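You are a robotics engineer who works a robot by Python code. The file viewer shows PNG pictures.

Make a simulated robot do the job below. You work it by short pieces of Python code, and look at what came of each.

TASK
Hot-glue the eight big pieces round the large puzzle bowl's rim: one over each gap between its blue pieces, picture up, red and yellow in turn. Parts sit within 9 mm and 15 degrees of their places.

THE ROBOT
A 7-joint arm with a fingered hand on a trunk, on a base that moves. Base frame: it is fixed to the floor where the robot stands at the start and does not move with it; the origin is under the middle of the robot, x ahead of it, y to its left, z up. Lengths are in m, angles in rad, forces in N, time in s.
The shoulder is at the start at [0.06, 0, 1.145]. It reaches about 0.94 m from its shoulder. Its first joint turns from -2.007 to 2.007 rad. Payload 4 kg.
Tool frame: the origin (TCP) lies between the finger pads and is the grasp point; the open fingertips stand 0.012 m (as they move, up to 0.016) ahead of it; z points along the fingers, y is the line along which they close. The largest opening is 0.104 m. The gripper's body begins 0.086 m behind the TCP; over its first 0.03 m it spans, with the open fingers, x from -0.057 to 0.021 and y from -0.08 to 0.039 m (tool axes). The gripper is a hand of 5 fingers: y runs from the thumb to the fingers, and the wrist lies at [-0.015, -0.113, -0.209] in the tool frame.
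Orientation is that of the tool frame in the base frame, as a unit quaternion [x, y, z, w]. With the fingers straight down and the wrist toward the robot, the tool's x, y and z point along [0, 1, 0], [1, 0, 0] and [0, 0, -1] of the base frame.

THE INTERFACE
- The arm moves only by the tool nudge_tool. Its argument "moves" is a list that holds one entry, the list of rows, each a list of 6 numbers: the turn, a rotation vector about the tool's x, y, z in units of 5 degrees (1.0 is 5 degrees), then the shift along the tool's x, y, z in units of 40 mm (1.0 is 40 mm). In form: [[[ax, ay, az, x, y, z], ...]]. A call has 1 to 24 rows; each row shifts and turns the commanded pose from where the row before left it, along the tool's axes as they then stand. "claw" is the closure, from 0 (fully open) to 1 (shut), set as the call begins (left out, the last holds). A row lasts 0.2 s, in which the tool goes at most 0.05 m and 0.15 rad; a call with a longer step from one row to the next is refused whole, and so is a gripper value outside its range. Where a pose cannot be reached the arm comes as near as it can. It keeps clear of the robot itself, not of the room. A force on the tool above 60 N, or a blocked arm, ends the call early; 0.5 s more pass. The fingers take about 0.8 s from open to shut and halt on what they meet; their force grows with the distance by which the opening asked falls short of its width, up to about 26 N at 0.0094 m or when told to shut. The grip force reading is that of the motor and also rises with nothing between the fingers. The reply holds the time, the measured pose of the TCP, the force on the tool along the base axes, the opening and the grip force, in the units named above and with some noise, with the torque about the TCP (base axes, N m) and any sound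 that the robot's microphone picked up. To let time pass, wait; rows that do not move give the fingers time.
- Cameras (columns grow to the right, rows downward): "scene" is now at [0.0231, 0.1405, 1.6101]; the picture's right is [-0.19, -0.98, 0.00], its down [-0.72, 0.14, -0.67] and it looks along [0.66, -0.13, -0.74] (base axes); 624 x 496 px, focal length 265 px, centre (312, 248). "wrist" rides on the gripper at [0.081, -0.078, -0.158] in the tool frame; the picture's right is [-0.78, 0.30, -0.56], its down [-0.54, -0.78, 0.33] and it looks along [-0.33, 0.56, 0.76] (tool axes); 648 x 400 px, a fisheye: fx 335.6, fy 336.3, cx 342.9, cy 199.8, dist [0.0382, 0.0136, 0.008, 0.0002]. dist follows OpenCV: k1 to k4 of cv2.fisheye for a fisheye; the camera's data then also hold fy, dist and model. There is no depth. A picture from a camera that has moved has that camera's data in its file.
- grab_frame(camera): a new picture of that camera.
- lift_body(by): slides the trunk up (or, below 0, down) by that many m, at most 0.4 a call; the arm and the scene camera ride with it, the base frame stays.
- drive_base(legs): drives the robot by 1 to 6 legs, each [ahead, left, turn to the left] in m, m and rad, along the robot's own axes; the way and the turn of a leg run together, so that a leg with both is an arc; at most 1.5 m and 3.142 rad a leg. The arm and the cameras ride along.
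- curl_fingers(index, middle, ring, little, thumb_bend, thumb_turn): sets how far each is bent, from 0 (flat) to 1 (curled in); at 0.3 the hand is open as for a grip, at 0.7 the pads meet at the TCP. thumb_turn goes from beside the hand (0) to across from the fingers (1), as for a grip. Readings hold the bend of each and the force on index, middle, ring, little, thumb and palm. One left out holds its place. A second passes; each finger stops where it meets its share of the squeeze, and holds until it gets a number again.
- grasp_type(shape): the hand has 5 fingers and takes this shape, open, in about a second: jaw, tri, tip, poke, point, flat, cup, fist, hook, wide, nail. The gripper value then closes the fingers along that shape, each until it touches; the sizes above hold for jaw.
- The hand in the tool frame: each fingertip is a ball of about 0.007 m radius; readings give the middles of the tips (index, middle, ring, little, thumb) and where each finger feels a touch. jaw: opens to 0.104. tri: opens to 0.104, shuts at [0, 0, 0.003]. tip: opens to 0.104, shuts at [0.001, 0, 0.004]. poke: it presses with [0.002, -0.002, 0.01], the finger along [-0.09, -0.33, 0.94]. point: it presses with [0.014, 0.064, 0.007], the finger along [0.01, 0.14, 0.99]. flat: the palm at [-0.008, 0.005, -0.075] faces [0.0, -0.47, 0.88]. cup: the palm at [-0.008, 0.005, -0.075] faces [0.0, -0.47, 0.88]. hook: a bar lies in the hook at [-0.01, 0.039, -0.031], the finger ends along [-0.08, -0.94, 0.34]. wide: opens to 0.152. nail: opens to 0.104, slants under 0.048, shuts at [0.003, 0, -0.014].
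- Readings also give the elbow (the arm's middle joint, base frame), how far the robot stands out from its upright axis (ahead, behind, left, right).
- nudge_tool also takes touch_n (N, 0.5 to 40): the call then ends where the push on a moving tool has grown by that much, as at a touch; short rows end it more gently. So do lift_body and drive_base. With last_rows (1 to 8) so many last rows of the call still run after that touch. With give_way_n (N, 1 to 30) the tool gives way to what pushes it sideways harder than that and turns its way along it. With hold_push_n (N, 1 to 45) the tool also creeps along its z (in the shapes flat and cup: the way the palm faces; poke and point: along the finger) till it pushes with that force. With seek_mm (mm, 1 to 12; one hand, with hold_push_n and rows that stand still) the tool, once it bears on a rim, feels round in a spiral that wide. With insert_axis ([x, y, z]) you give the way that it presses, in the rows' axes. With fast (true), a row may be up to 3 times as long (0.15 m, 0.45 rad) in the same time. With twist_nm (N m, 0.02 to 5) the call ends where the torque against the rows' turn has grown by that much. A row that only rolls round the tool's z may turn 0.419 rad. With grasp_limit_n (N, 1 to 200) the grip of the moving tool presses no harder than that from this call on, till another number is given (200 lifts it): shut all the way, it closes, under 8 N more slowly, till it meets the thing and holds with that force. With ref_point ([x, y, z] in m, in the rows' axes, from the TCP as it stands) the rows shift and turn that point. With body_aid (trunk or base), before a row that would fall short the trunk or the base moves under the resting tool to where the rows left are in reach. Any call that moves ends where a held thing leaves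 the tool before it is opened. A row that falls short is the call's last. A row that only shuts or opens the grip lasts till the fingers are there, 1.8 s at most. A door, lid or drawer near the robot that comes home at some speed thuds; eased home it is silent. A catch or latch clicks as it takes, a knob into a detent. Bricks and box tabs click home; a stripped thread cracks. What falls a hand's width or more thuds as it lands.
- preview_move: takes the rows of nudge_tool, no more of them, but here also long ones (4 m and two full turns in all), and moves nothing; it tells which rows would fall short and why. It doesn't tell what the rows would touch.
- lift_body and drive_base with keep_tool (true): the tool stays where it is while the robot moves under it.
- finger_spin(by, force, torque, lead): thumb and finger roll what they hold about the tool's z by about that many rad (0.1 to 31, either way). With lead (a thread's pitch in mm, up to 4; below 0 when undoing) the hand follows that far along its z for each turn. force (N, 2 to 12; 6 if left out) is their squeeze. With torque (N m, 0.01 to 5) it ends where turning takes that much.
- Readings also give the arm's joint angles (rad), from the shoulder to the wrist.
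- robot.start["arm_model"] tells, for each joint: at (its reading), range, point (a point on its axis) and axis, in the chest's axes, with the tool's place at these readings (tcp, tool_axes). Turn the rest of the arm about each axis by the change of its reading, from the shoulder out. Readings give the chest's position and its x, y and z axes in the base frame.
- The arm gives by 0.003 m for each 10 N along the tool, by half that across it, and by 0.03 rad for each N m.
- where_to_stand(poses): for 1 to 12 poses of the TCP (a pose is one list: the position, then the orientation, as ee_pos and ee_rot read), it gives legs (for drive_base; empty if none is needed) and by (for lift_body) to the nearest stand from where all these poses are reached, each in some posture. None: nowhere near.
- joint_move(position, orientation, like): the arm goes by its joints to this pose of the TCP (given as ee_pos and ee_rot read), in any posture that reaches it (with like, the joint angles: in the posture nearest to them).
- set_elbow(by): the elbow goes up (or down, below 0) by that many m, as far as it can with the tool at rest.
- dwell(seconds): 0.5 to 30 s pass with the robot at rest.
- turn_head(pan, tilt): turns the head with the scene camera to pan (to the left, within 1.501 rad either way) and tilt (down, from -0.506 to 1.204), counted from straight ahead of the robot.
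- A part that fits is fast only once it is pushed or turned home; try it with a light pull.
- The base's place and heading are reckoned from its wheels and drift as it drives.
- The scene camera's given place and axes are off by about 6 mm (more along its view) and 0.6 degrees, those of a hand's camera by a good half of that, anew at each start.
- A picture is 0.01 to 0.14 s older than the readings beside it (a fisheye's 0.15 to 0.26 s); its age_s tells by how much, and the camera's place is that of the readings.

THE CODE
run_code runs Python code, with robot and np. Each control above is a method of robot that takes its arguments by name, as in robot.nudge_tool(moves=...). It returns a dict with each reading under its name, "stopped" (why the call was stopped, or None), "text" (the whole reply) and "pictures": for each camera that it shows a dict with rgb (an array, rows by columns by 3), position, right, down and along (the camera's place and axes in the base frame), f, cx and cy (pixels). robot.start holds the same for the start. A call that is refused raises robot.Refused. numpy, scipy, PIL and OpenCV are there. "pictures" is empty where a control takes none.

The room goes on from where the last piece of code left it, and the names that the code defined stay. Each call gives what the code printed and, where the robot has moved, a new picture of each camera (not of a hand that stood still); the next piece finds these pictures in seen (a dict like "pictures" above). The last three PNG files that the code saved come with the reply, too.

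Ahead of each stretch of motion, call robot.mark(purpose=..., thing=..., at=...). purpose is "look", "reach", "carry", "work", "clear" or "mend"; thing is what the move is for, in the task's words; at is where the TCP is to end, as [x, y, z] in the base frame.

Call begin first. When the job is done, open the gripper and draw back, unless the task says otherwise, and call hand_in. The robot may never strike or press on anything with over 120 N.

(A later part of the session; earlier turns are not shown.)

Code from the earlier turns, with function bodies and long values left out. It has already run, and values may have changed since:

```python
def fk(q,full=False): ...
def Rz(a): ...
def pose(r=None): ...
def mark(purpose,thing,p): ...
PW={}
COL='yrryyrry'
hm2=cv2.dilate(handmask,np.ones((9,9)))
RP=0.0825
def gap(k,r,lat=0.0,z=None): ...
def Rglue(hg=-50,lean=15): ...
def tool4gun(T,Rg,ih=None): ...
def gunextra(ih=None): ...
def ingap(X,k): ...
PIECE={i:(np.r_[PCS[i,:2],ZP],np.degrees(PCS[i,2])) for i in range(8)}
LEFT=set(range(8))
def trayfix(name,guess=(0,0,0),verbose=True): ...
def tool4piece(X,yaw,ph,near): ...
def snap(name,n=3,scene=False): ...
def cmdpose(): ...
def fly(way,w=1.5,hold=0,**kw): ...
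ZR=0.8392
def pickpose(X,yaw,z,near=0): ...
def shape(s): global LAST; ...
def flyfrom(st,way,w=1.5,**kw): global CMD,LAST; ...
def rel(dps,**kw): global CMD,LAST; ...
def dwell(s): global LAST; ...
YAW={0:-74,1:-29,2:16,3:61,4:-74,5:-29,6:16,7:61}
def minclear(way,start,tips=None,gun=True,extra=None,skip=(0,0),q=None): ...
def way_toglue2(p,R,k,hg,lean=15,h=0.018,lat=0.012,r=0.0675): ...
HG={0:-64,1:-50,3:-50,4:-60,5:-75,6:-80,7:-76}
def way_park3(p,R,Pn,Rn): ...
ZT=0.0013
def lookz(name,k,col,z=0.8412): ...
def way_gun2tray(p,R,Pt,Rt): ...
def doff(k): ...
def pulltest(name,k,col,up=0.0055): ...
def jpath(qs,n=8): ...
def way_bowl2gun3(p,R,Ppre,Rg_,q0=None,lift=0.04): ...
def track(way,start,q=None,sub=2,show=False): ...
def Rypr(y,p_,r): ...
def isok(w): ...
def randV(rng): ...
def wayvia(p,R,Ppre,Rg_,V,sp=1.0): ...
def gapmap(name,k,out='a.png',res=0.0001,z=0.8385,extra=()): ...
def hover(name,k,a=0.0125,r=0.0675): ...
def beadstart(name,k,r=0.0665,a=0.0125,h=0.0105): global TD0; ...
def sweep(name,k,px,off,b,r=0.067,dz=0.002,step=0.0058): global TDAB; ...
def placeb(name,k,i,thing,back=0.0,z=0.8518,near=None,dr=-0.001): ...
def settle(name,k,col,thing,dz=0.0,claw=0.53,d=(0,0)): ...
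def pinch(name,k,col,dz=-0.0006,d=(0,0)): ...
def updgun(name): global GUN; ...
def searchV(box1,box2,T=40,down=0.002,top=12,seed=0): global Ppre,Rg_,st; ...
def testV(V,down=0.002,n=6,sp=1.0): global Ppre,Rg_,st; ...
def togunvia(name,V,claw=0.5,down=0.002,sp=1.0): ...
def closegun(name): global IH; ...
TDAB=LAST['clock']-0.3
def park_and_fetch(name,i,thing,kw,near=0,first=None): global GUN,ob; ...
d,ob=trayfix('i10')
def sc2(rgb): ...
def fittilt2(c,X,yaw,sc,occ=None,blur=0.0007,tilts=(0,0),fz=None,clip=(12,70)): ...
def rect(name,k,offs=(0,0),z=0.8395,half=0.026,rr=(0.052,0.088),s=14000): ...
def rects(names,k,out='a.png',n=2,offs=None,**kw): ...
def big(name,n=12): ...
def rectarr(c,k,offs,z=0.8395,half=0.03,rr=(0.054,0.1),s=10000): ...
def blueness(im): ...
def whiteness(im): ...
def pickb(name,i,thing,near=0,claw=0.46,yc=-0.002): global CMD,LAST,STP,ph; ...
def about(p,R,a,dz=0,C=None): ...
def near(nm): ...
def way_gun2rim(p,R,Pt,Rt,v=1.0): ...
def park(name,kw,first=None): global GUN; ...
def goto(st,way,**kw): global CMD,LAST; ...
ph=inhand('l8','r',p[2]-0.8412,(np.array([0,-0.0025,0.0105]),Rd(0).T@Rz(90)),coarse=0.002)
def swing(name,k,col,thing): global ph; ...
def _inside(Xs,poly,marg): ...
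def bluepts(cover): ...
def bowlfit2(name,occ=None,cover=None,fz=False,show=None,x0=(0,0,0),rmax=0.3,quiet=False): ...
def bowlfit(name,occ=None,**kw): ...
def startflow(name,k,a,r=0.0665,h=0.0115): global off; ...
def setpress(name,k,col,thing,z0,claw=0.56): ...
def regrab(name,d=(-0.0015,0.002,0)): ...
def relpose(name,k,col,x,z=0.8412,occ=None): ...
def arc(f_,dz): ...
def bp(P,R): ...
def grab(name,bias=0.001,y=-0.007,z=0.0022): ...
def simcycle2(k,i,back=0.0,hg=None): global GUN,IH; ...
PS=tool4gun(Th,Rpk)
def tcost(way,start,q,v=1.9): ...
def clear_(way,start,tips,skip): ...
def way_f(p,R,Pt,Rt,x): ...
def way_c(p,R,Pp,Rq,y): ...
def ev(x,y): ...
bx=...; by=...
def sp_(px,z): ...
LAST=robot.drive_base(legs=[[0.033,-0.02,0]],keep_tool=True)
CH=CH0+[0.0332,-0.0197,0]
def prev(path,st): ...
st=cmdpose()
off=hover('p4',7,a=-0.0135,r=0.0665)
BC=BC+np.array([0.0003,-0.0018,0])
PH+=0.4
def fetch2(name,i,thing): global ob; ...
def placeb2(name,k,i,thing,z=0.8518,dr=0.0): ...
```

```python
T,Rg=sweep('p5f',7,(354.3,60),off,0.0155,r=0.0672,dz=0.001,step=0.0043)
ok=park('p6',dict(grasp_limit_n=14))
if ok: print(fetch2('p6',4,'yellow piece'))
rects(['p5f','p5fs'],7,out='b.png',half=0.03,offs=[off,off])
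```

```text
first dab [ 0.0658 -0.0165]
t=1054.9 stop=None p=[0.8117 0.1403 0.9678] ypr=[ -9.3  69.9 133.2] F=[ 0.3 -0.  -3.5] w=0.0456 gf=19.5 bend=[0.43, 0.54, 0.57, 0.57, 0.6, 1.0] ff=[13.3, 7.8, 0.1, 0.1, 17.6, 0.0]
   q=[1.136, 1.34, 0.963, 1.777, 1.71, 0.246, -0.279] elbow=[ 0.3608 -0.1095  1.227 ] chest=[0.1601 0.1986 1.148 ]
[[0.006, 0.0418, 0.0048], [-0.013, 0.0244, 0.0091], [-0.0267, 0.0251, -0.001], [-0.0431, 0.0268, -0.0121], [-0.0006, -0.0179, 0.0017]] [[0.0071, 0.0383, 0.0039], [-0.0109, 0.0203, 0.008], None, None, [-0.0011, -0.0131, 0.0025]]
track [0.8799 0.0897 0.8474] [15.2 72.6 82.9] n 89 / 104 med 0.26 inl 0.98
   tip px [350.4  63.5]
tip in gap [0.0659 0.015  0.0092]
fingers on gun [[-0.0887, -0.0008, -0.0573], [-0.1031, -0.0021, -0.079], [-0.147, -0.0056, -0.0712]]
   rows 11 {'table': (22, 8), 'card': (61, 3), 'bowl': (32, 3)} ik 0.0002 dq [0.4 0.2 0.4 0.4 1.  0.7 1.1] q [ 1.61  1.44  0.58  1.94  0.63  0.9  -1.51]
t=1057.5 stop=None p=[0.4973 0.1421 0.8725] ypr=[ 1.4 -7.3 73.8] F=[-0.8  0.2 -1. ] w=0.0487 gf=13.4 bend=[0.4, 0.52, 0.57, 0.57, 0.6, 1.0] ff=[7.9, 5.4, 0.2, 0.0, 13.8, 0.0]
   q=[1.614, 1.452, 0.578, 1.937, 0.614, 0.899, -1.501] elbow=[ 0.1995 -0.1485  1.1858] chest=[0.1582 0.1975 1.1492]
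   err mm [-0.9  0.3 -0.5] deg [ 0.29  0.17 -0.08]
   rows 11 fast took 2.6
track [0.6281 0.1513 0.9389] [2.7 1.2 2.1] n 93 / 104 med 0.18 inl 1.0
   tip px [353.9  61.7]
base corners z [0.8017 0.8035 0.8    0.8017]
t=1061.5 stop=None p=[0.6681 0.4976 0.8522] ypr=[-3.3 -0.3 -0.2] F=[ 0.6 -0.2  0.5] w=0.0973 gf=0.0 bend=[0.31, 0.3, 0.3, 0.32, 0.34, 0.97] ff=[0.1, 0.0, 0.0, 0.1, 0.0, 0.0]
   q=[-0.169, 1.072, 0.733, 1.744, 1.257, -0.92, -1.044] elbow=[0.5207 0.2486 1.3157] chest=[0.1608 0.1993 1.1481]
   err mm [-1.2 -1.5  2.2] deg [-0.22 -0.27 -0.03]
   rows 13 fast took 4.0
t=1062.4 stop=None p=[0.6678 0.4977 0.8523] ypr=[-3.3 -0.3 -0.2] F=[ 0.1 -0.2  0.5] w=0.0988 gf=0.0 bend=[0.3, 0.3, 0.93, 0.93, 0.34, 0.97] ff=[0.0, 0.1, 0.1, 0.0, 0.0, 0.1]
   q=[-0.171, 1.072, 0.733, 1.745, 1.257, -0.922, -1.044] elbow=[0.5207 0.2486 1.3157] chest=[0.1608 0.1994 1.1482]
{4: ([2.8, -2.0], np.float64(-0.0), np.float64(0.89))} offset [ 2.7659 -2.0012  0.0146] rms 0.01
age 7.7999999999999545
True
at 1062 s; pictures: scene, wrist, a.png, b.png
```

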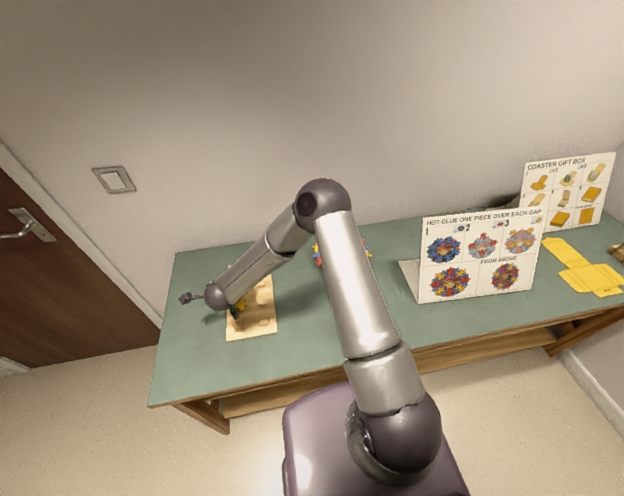

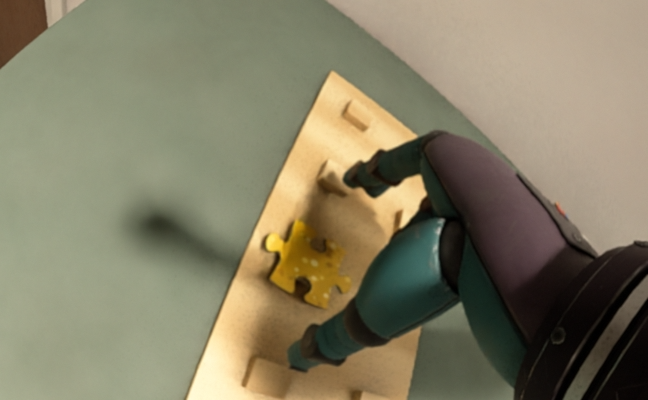

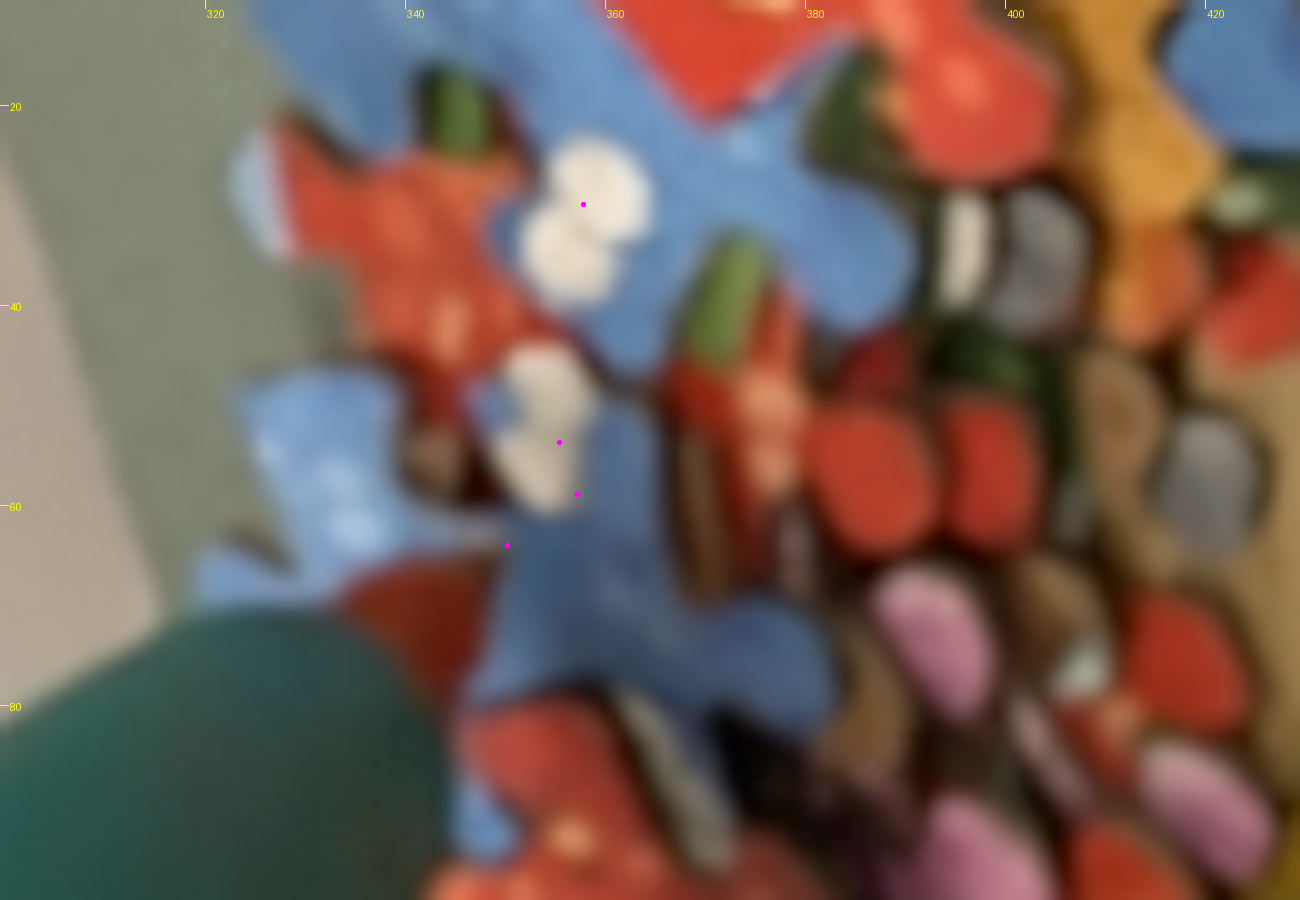

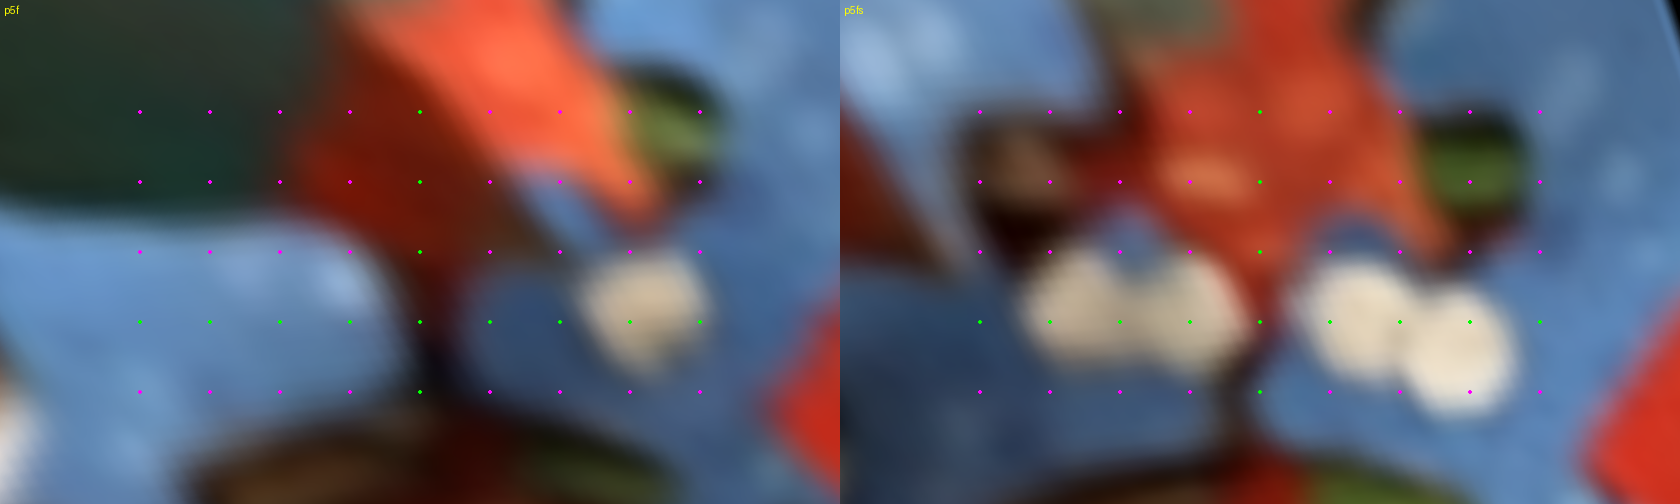

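```python
BC=BC+np.array([0.0005,0,0])
ok=pickb('p7',4,'yellow piece'); print(ok)
if ok: r=placeb2('p8',7,4,'yellow piece',dr=0.0)
```

```text
t=1063.6 stop=None p=[0.6703 0.4969 0.8194] ypr=[-3.3 -0.3 -0.2] F=[-0.3 -0.3 -0.4] w=0.0564 gf=0.1 bend=[0.48, 0.48, 0.95, 0.96, 0.49, 1.0] ff=[0.0, 0.0, 0.1, 0.0, 0.0, 0.1]
   q=[-0.192, 1.143, 0.693, 1.712, 1.189, -0.909, -0.991] elbow=[0.5312 0.2585 1.2953] chest=[0.1609 0.1995 1.1482]
   err mm [ 0.2 -0.7 -1.6] deg [-0.22 -0.27 -0.01]
   err avg [ 0.2 -0.8 -1.6] [[0.0078, 0.036, 0.0043], [-0.0089, 0.0347, 0.0034], [-0.0257, -0.0067, -0.0546], [-0.0353, -0.0082, -0.062], [0.0003, -0.0346, 0.0031]] None
t=1065.1 stop=None p=[0.6699 0.4984 0.8204] ypr=[-3.3 -0.3 -0.2] F=[ 0.7 -0.   0.9] w=0.039 gf=7.3 bend=[0.55, 0.55, 0.98, 0.99, 0.54, 1.0] ff=[3.7, 3.1, 0.0, 0.1, 7.5, 0.0]
   q=[-0.192, 1.141, 0.693, 1.712, 1.19, -0.909, -0.993] elbow=[0.5302 0.2594 1.2918] chest=[0.1609 0.1995 1.1481]
[[0.0094, 0.0263, 0.0042], [-0.0088, 0.0275, 0.0046], [-0.0253, -0.0068, -0.0595], [-0.0364, -0.0078, -0.0661], [0.0005, -0.0289, 0.0034]] [[0.0089, 0.0211, 0.0041], [-0.0091, 0.0206, 0.0042], None, None, [0.0002, -0.0256, 0.0035]]
in hand [ 0.002  -0.0033  0.0013] -1.7 0.9 0.55
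z 0.820692672676095 age 10.499999999999773
True
   rows 11 {'table': (39, 10), 'tray': (27, 2), 'wall': (39, 9), 'card': (42, 8), 'bowl': (-6, 10)} ik 0.0001 dq [1.1 0.9 1.2 1.9 0.9 2.1 1.2] q [ 0.37  1.51  0.12  0.36  0.55  1.27 -1.69]
t=1067.8 stop=None p=[0.8974 0.0697 0.85  ] ypr=[66.1  0.1 -0.3] F=[-0.8 -0.6  1.8] w=0.0385 gf=7.5 bend=[0.56, 0.55, 1.0, 1.0, 0.55, 1.0] ff=[2.9, 3.0, 0.0, 0.0, 8.4, 0.1]
   q=[0.375, 1.539, 0.173, 0.318, 0.492, 1.285, -1.674] elbow=[0.5438 0.0699 1.1561] chest=[0.1603 0.198  1.1475]
   err mm [ 4.1 -2.  -1.8] rows 11 took 2.7
[[0.0079, 0.0251, 0.0042], [-0.0095, 0.0268, 0.0047], [-0.0251, -0.0041, -0.0649], [-0.037, -0.0064, -0.0706], [0.0005, -0.0289, 0.0034]] [[0.0094, 0.0209, 0.0038], [-0.0078, 0.0224, 0.0049], None, None, [0.0016, -0.0273, 0.0067]]
ring offsets []
piece in gap [0.0868 0.0008] -0.1 [0.93 0.62] uv err [ 0.0043 -0.0009]
z 0.8502277152566273 age 13.199999999999818
at 1068 s; pictures: scene, wrist, a.png
```

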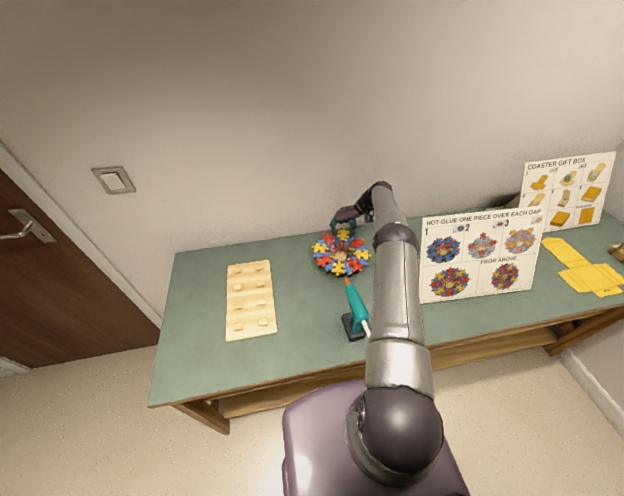

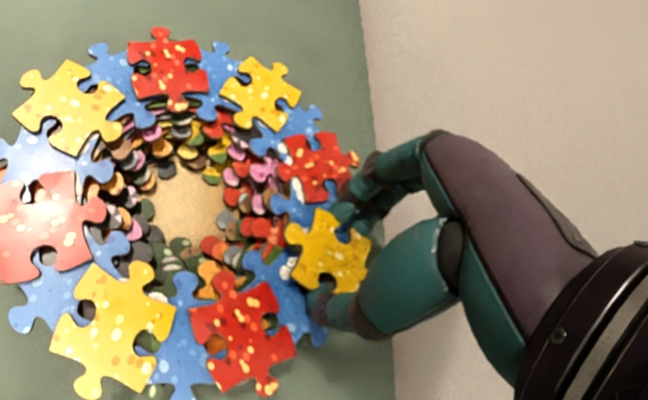

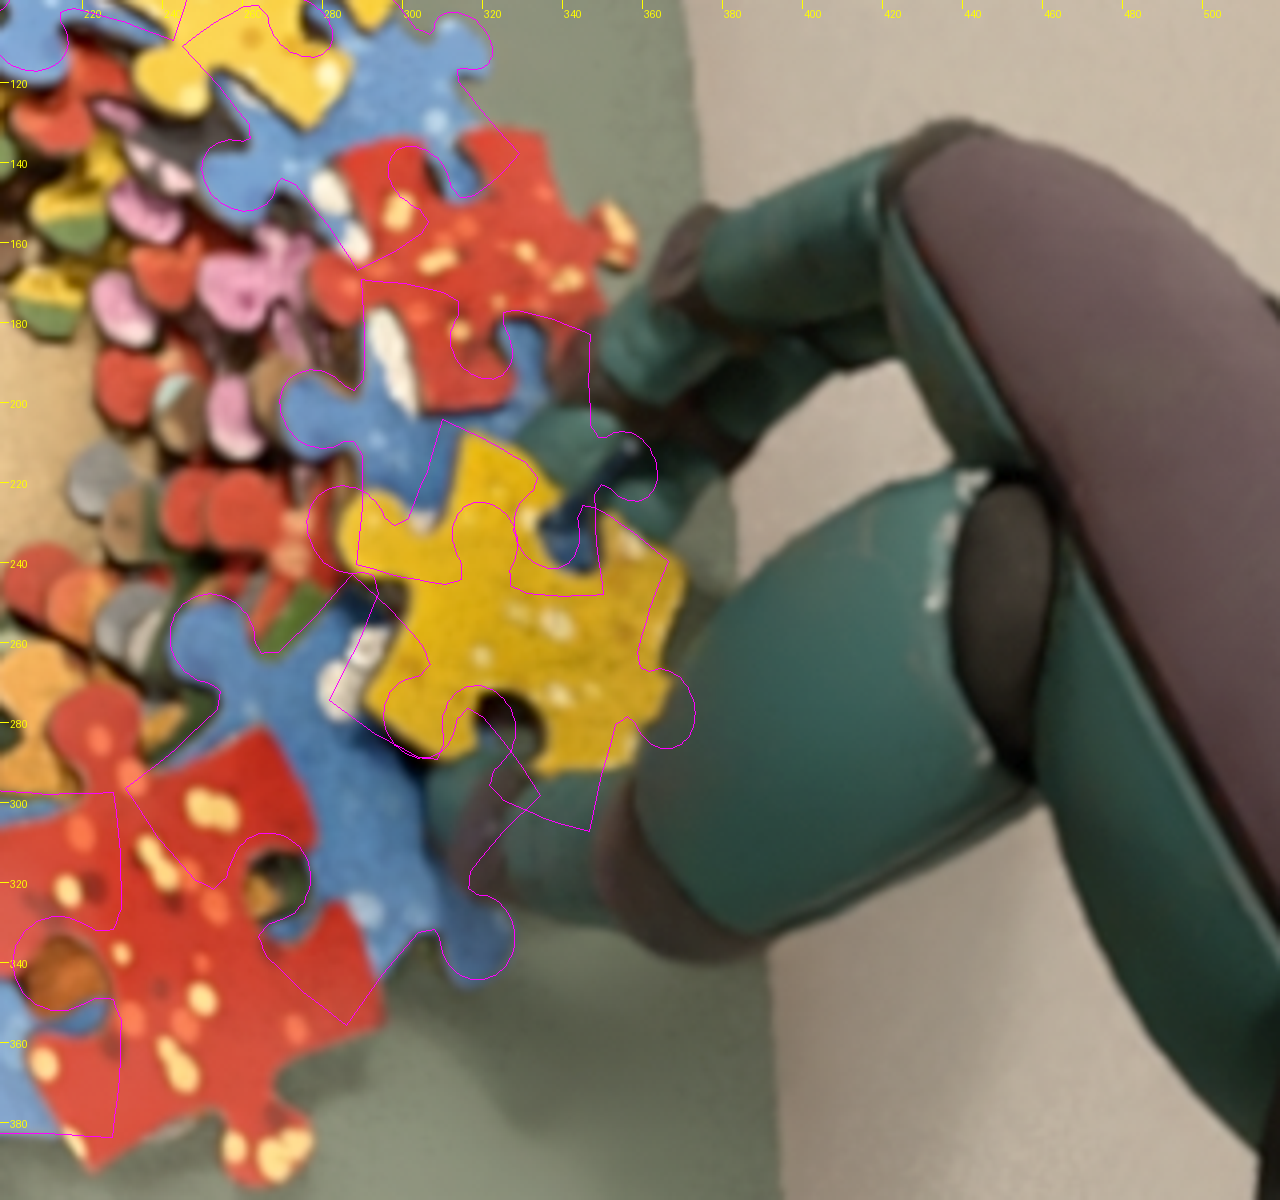

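```python
mark('carry','yellow piece',pose()[0]+[-0.0033,0.001,0.0012])
rel([[-0.0033,0.001,0.0012]])
r=lookz('p9',7,'y',pose()[0][2]-ZT); print(PW['p9'][0],'age',LAST['clock']-TDAB)
```

```text
t=1069.4 stop=None p=[0.8926 0.0737 0.8498] ypr=[66.1  0.1 -0.3] F=[-0.4 -0.8  0. ] w=0.039 gf=6.7 bend=[0.56, 0.55, 1.0, 1.0, 0.55, 1.0] ff=[3.5, 2.9, 0.1, 0.1, 6.9, 0.0]
   q=[0.382, 1.499, 0.178, 0.401, 0.494, 1.246, -1.695] elbow=[0.5397 0.0689 1.1734] chest=[0.1606 0.1979 1.1475]
ring offsets []
piece in gap [0.0817 0.0016] -0.8 [0.94 0.56] uv err [-0.0001  0.0018]
[0.8923 0.0731 0.8505] age 14.799999999999955
at 1069 s; pictures: scene, wrist, a.png
```

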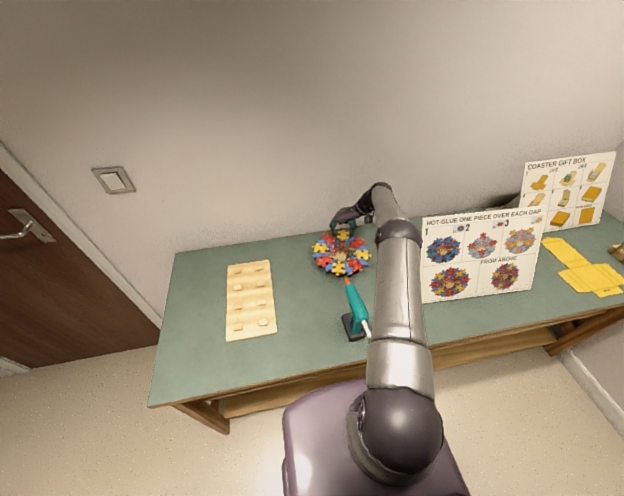

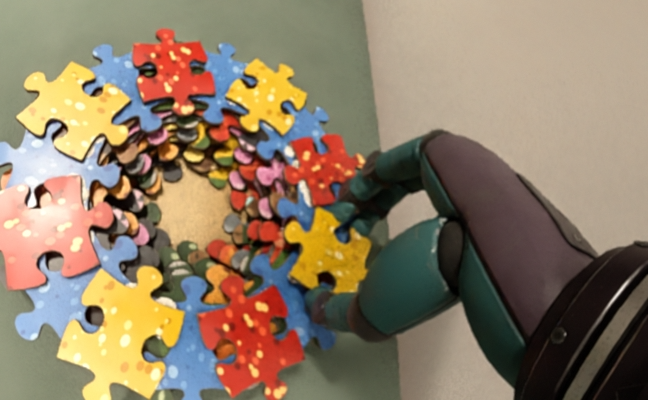

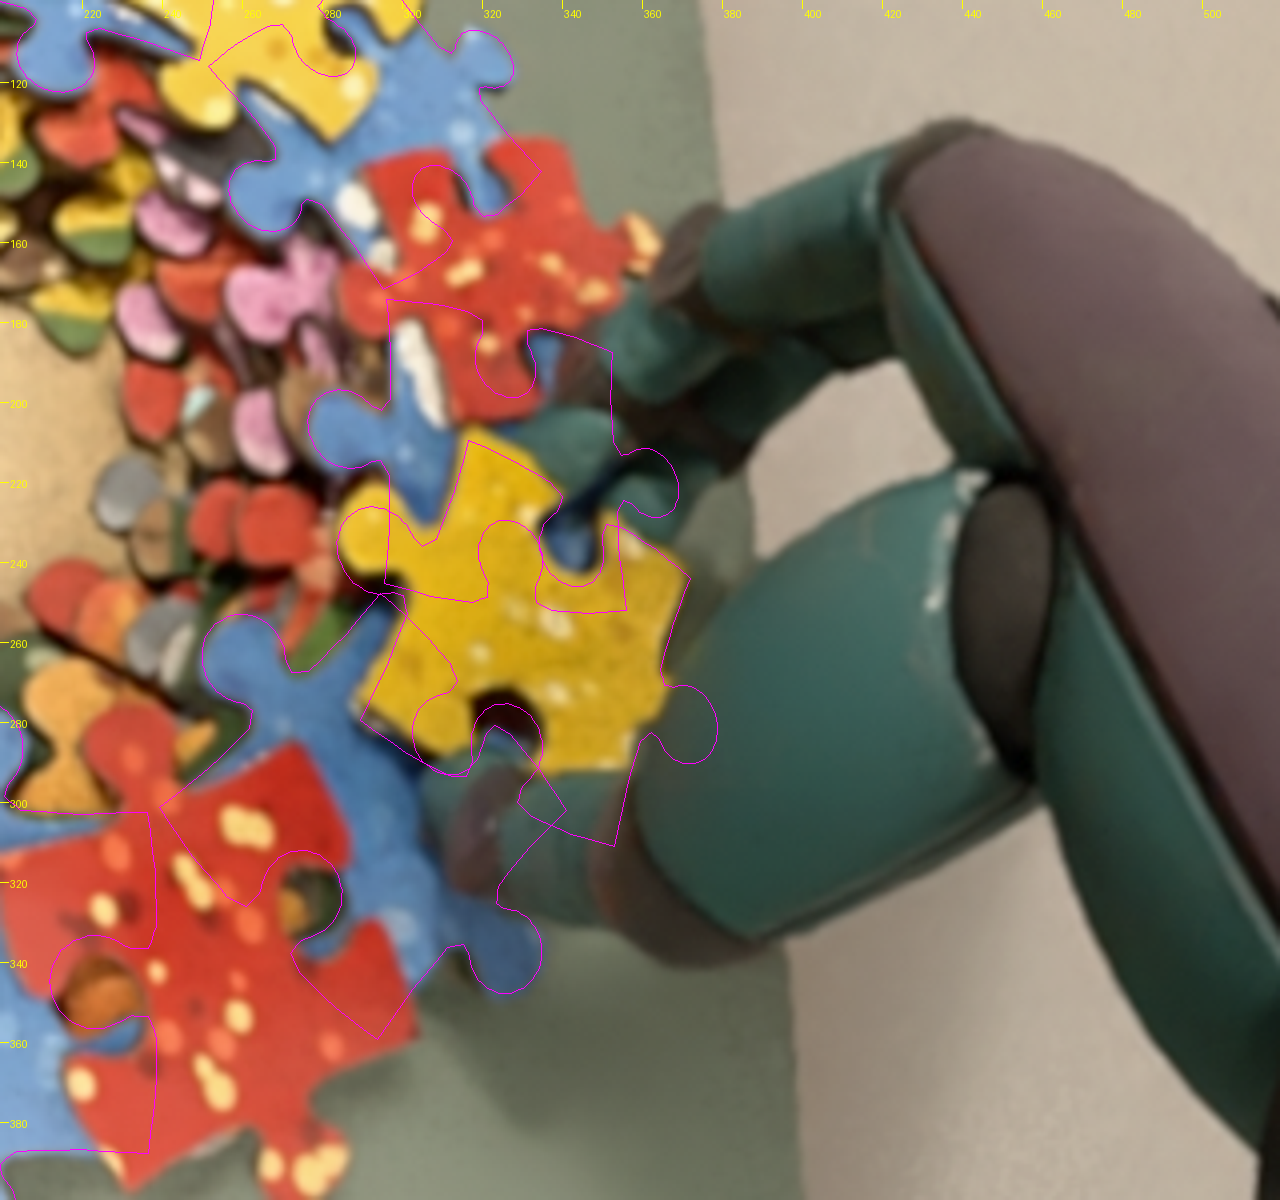

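```python
name='p10';k=7
r=settle(name,k,'y','yellow piece',dz=0.0,claw=0.56,d=(-0.0001,-0.0006))
g=ingap(r[0],k) if r else None
if r and abs(g[0]-RP)<0.006 and abs(g[1])<0.005:
    z=PW[name][0][2]
    r=pinch(name+'p',k,'y',dz=float(np.clip(0.8503-z,-0.002,-0.0006)))
    F=LAST['contact_force'][2]
    if F<3.2: rel([[0,0,-min(0.0015,(4.2-F)*0.00055)]]); print('age',LAST['clock']-TDAB)
```

```text
t=1070.6 stop=None p=[0.8917 0.0735 0.8506] ypr=[66.1  0.1 -0.3] F=[-0.6 -1.1 -0.7] w=0.0444 gf=0.1 bend=[0.54, 0.53, 1.0, 1.0, 0.53, 1.0] ff=[0.6, 0.1, 0.0, 0.0, 0.0, 0.1]
   q=[0.384, 1.496, 0.178, 0.41, 0.496, 1.243, -1.696] elbow=[0.5393 0.0654 1.1774] chest=[0.1606 0.1978 1.1475]
age 15.999999999999773 [[0.0079, 0.028, 0.0034], [-0.0089, 0.0292, 0.0044], [-0.0249, -0.0059, -0.0662], [-0.037, -0.0064, -0.0706], [0.0006, -0.0323, 0.0031]]
ring offsets []
piece in gap [0.0805 0.0017] 0.3 [0.91 0.68] uv err [-0.0012  0.0023]
in tool [ 0.0029 -0.0033  0.0092]
t=1072.1 stop=None p=[0.8918 0.073  0.8518] ypr=[66.  -0.1 -0.3] F=[ 0.6 -0.3  4. ] w=0.0281 gf=7.6 bend=[0.59, 0.57, 0.97, 0.98, 0.59, 1.0] ff=[5.8, 3.4, 0.0, 0.1, 7.2, 0.1]
   q=[0.386, 1.491, 0.18, 0.415, 0.497, 1.239, -1.696] elbow=[0.5397 0.0649 1.1734] chest=[0.1603 0.198  1.1475]
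age 17.499999999999773 [[0.0092, 0.0203, 0.0038], [-0.0087, 0.0246, 0.0044], [-0.0248, -0.0069, -0.0582], [-0.0363, -0.0082, -0.0644], [-0.0004, -0.0229, 0.0027]] [[0.0098, 0.0205, 0.0109], [-0.0051, 0.0217, 0.0105], None, None, [-0.0062, -0.0253, 0.0122]]
ring offsets []
piece in gap [0.0792 0.0005] 0.2 [0.92 0.57] uv err [-0.0028  0.0017]
[0.8912 0.0732 0.8511]
at 1072 s; pictures: scene, wrist, a.png
```

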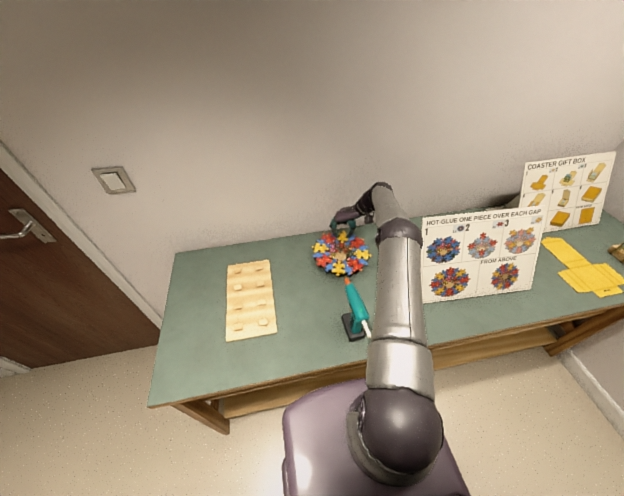

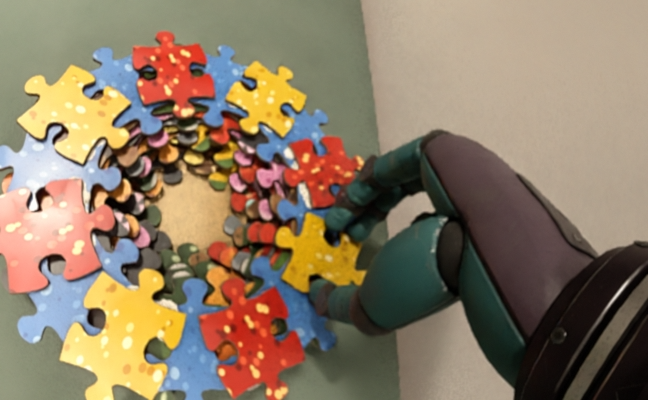

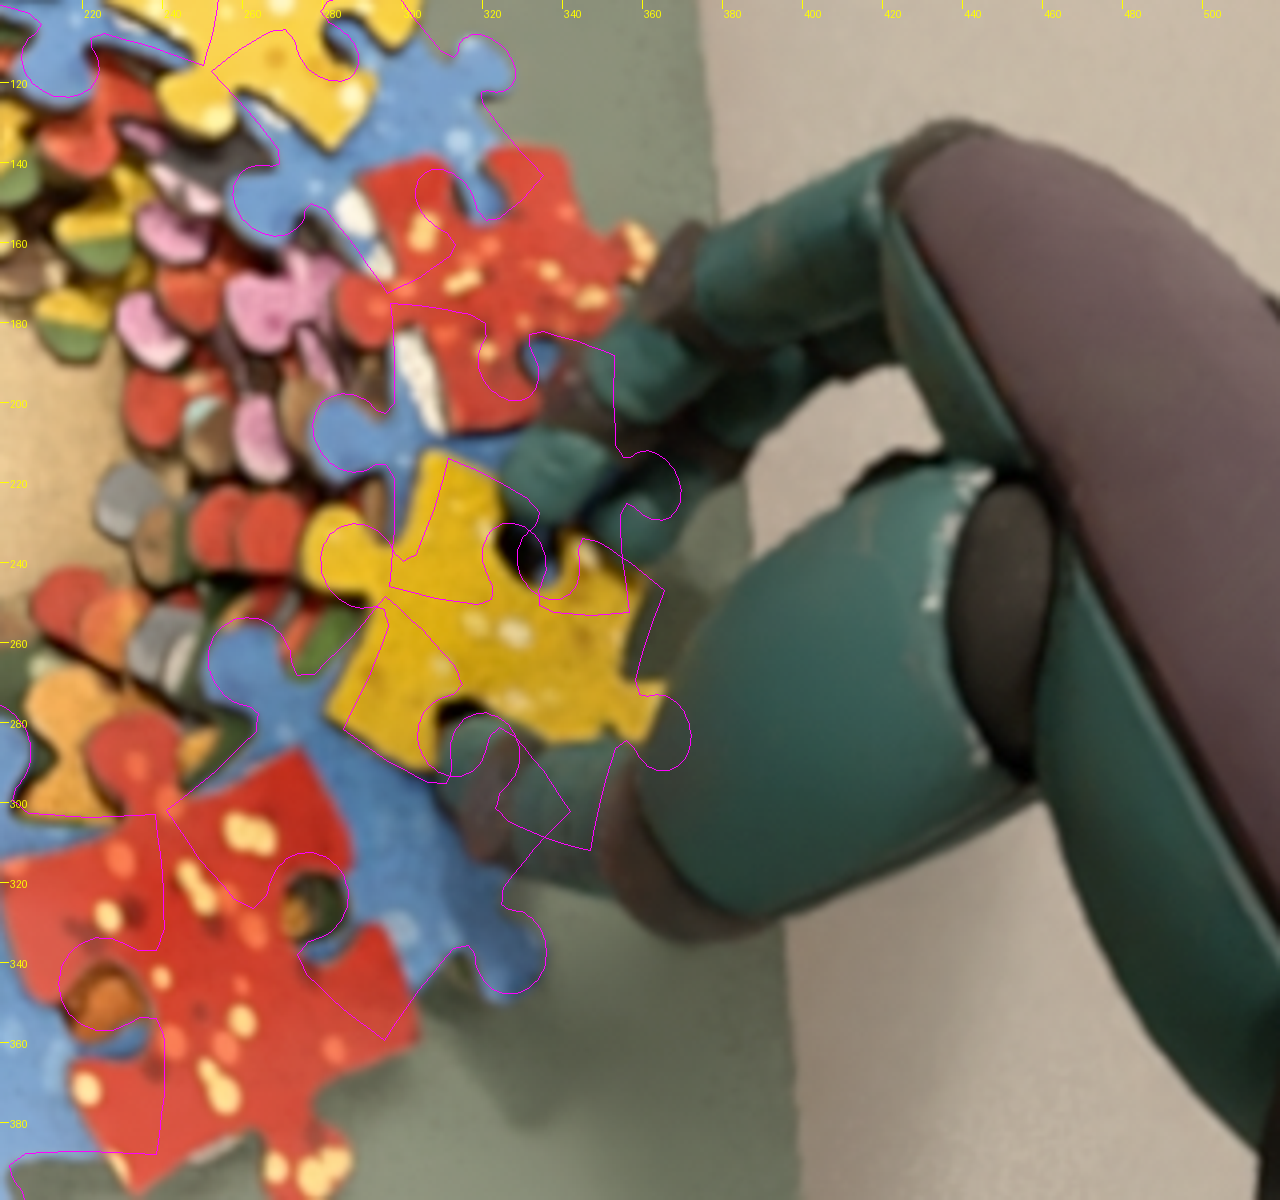

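```python
dwell(25); snap('p11',4); x=bowlfit2('p11',None); print(relpose('p11',7,'y',x))
```

```text
t=1097.1 stop=None p=[0.8916 0.0733 0.8518] ypr=[66.1 -0.1 -0.3] F=[ 0.4 -0.4  3.9] w=0.0281 gf=7.9 bend=[0.59, 0.57, 1.0, 1.0, 0.59, 1.0] ff=[5.8, 3.7, 0.0, 0.0, 6.9, 0.0]
   q=[0.386, 1.492, 0.18, 0.415, 0.497, 1.241, -1.698] elbow=[0.5397 0.0649 1.1734] chest=[0.1602 0.198  1.1475]
p11 bowl dx,dy,dphi,dz [-0.64 -3.58  1.53  0.  ] corr 0.77 n 6482
p11 gap 7 dr,lat mm -3.3 1.9 dyaw 0.1 [0.9  0.59]
(array([0.0792, 0.0019, 0.0029]), (array([0.8878, 0.0709, 0.8412]), np.float64(339.3779807948807), np.float64(0.9026588190798753), np.float64(0.5861902462578464)))
at 1097 s; pictures: scene, wrist
```

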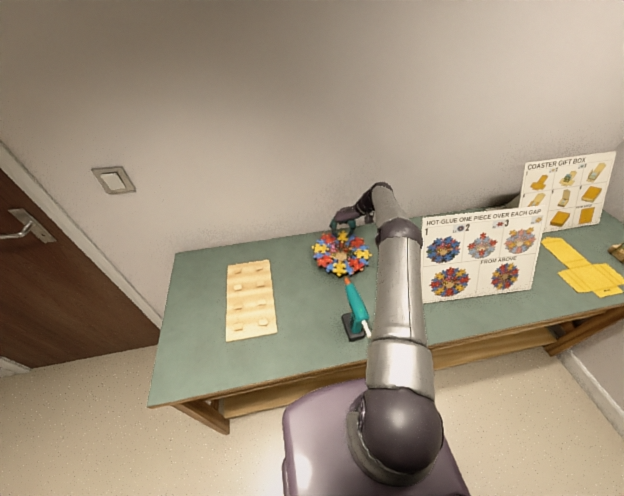

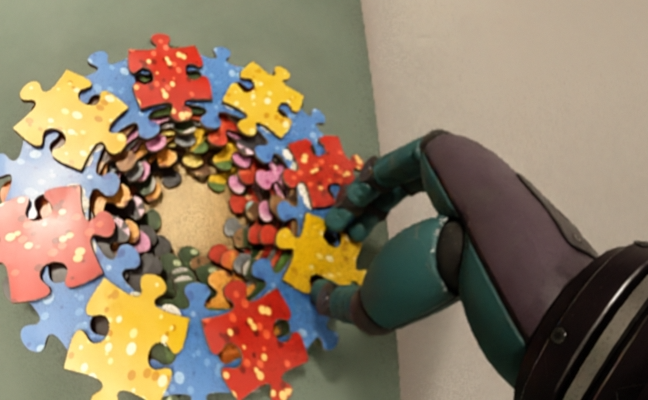

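```python
r=pulltest('p12',7,'y',up=0.006); x=bowlfit2('p12',None); print(relpose('p12',7,'y',x)); print(LAST.get('mean force'))
```

```text
t=1098.5 stop=None p=[0.8907 0.0739 0.856 ] ypr=[66.1  0.  -0.3] F=[-0.4  0.5 -1.1] w=0.0281 gf=7.3 bend=[0.59, 0.57, 1.0, 1.0, 0.59, 1.0] ff=[3.2, 3.9, 0.0, 0.2, 6.4, 0.0]
   q=[0.387, 1.478, 0.18, 0.429, 0.496, 1.241, -1.696] elbow=[0.5393 0.0667 1.1811] chest=[0.1607 0.198  1.1475]
[[0.0083, 0.0211, 0.0037], [-0.0087, 0.0246, 0.0044], [-0.0249, -0.0038, -0.0655], [-0.0379, -0.0063, -0.0714], [-0.0004, -0.0229, 0.0027]] [[0.0119, 0.0213, 0.0127], [-0.0056, 0.0222, 0.0113], None, None, [-0.0059, -0.0245, 0.0106]]
ring offsets []
piece in gap [0.0823 0.002 ] 1.5 [0.91 0.64] uv err [0.0006 0.002 ]
[0.892  0.0723 0.8559]
p12 bowl dx,dy,dphi,dz [ 1.04 -2.89  1.35 -0.  ] corr 0.74 n 6662
p12 gap 7 dr,lat mm -2.3 2.4 dyaw 0.0 [0.91 0.62]
(array([0.0802, 0.0024, 0.0029]), (array([0.8906, 0.0715, 0.8412]), np.float64(339.133640018803), np.float64(0.9062117762335984), np.float64(0.6193465314662804)))
[-0.98, 0.73, -1.94]
at 1099 s; pictures: scene, wrist, a.png
```

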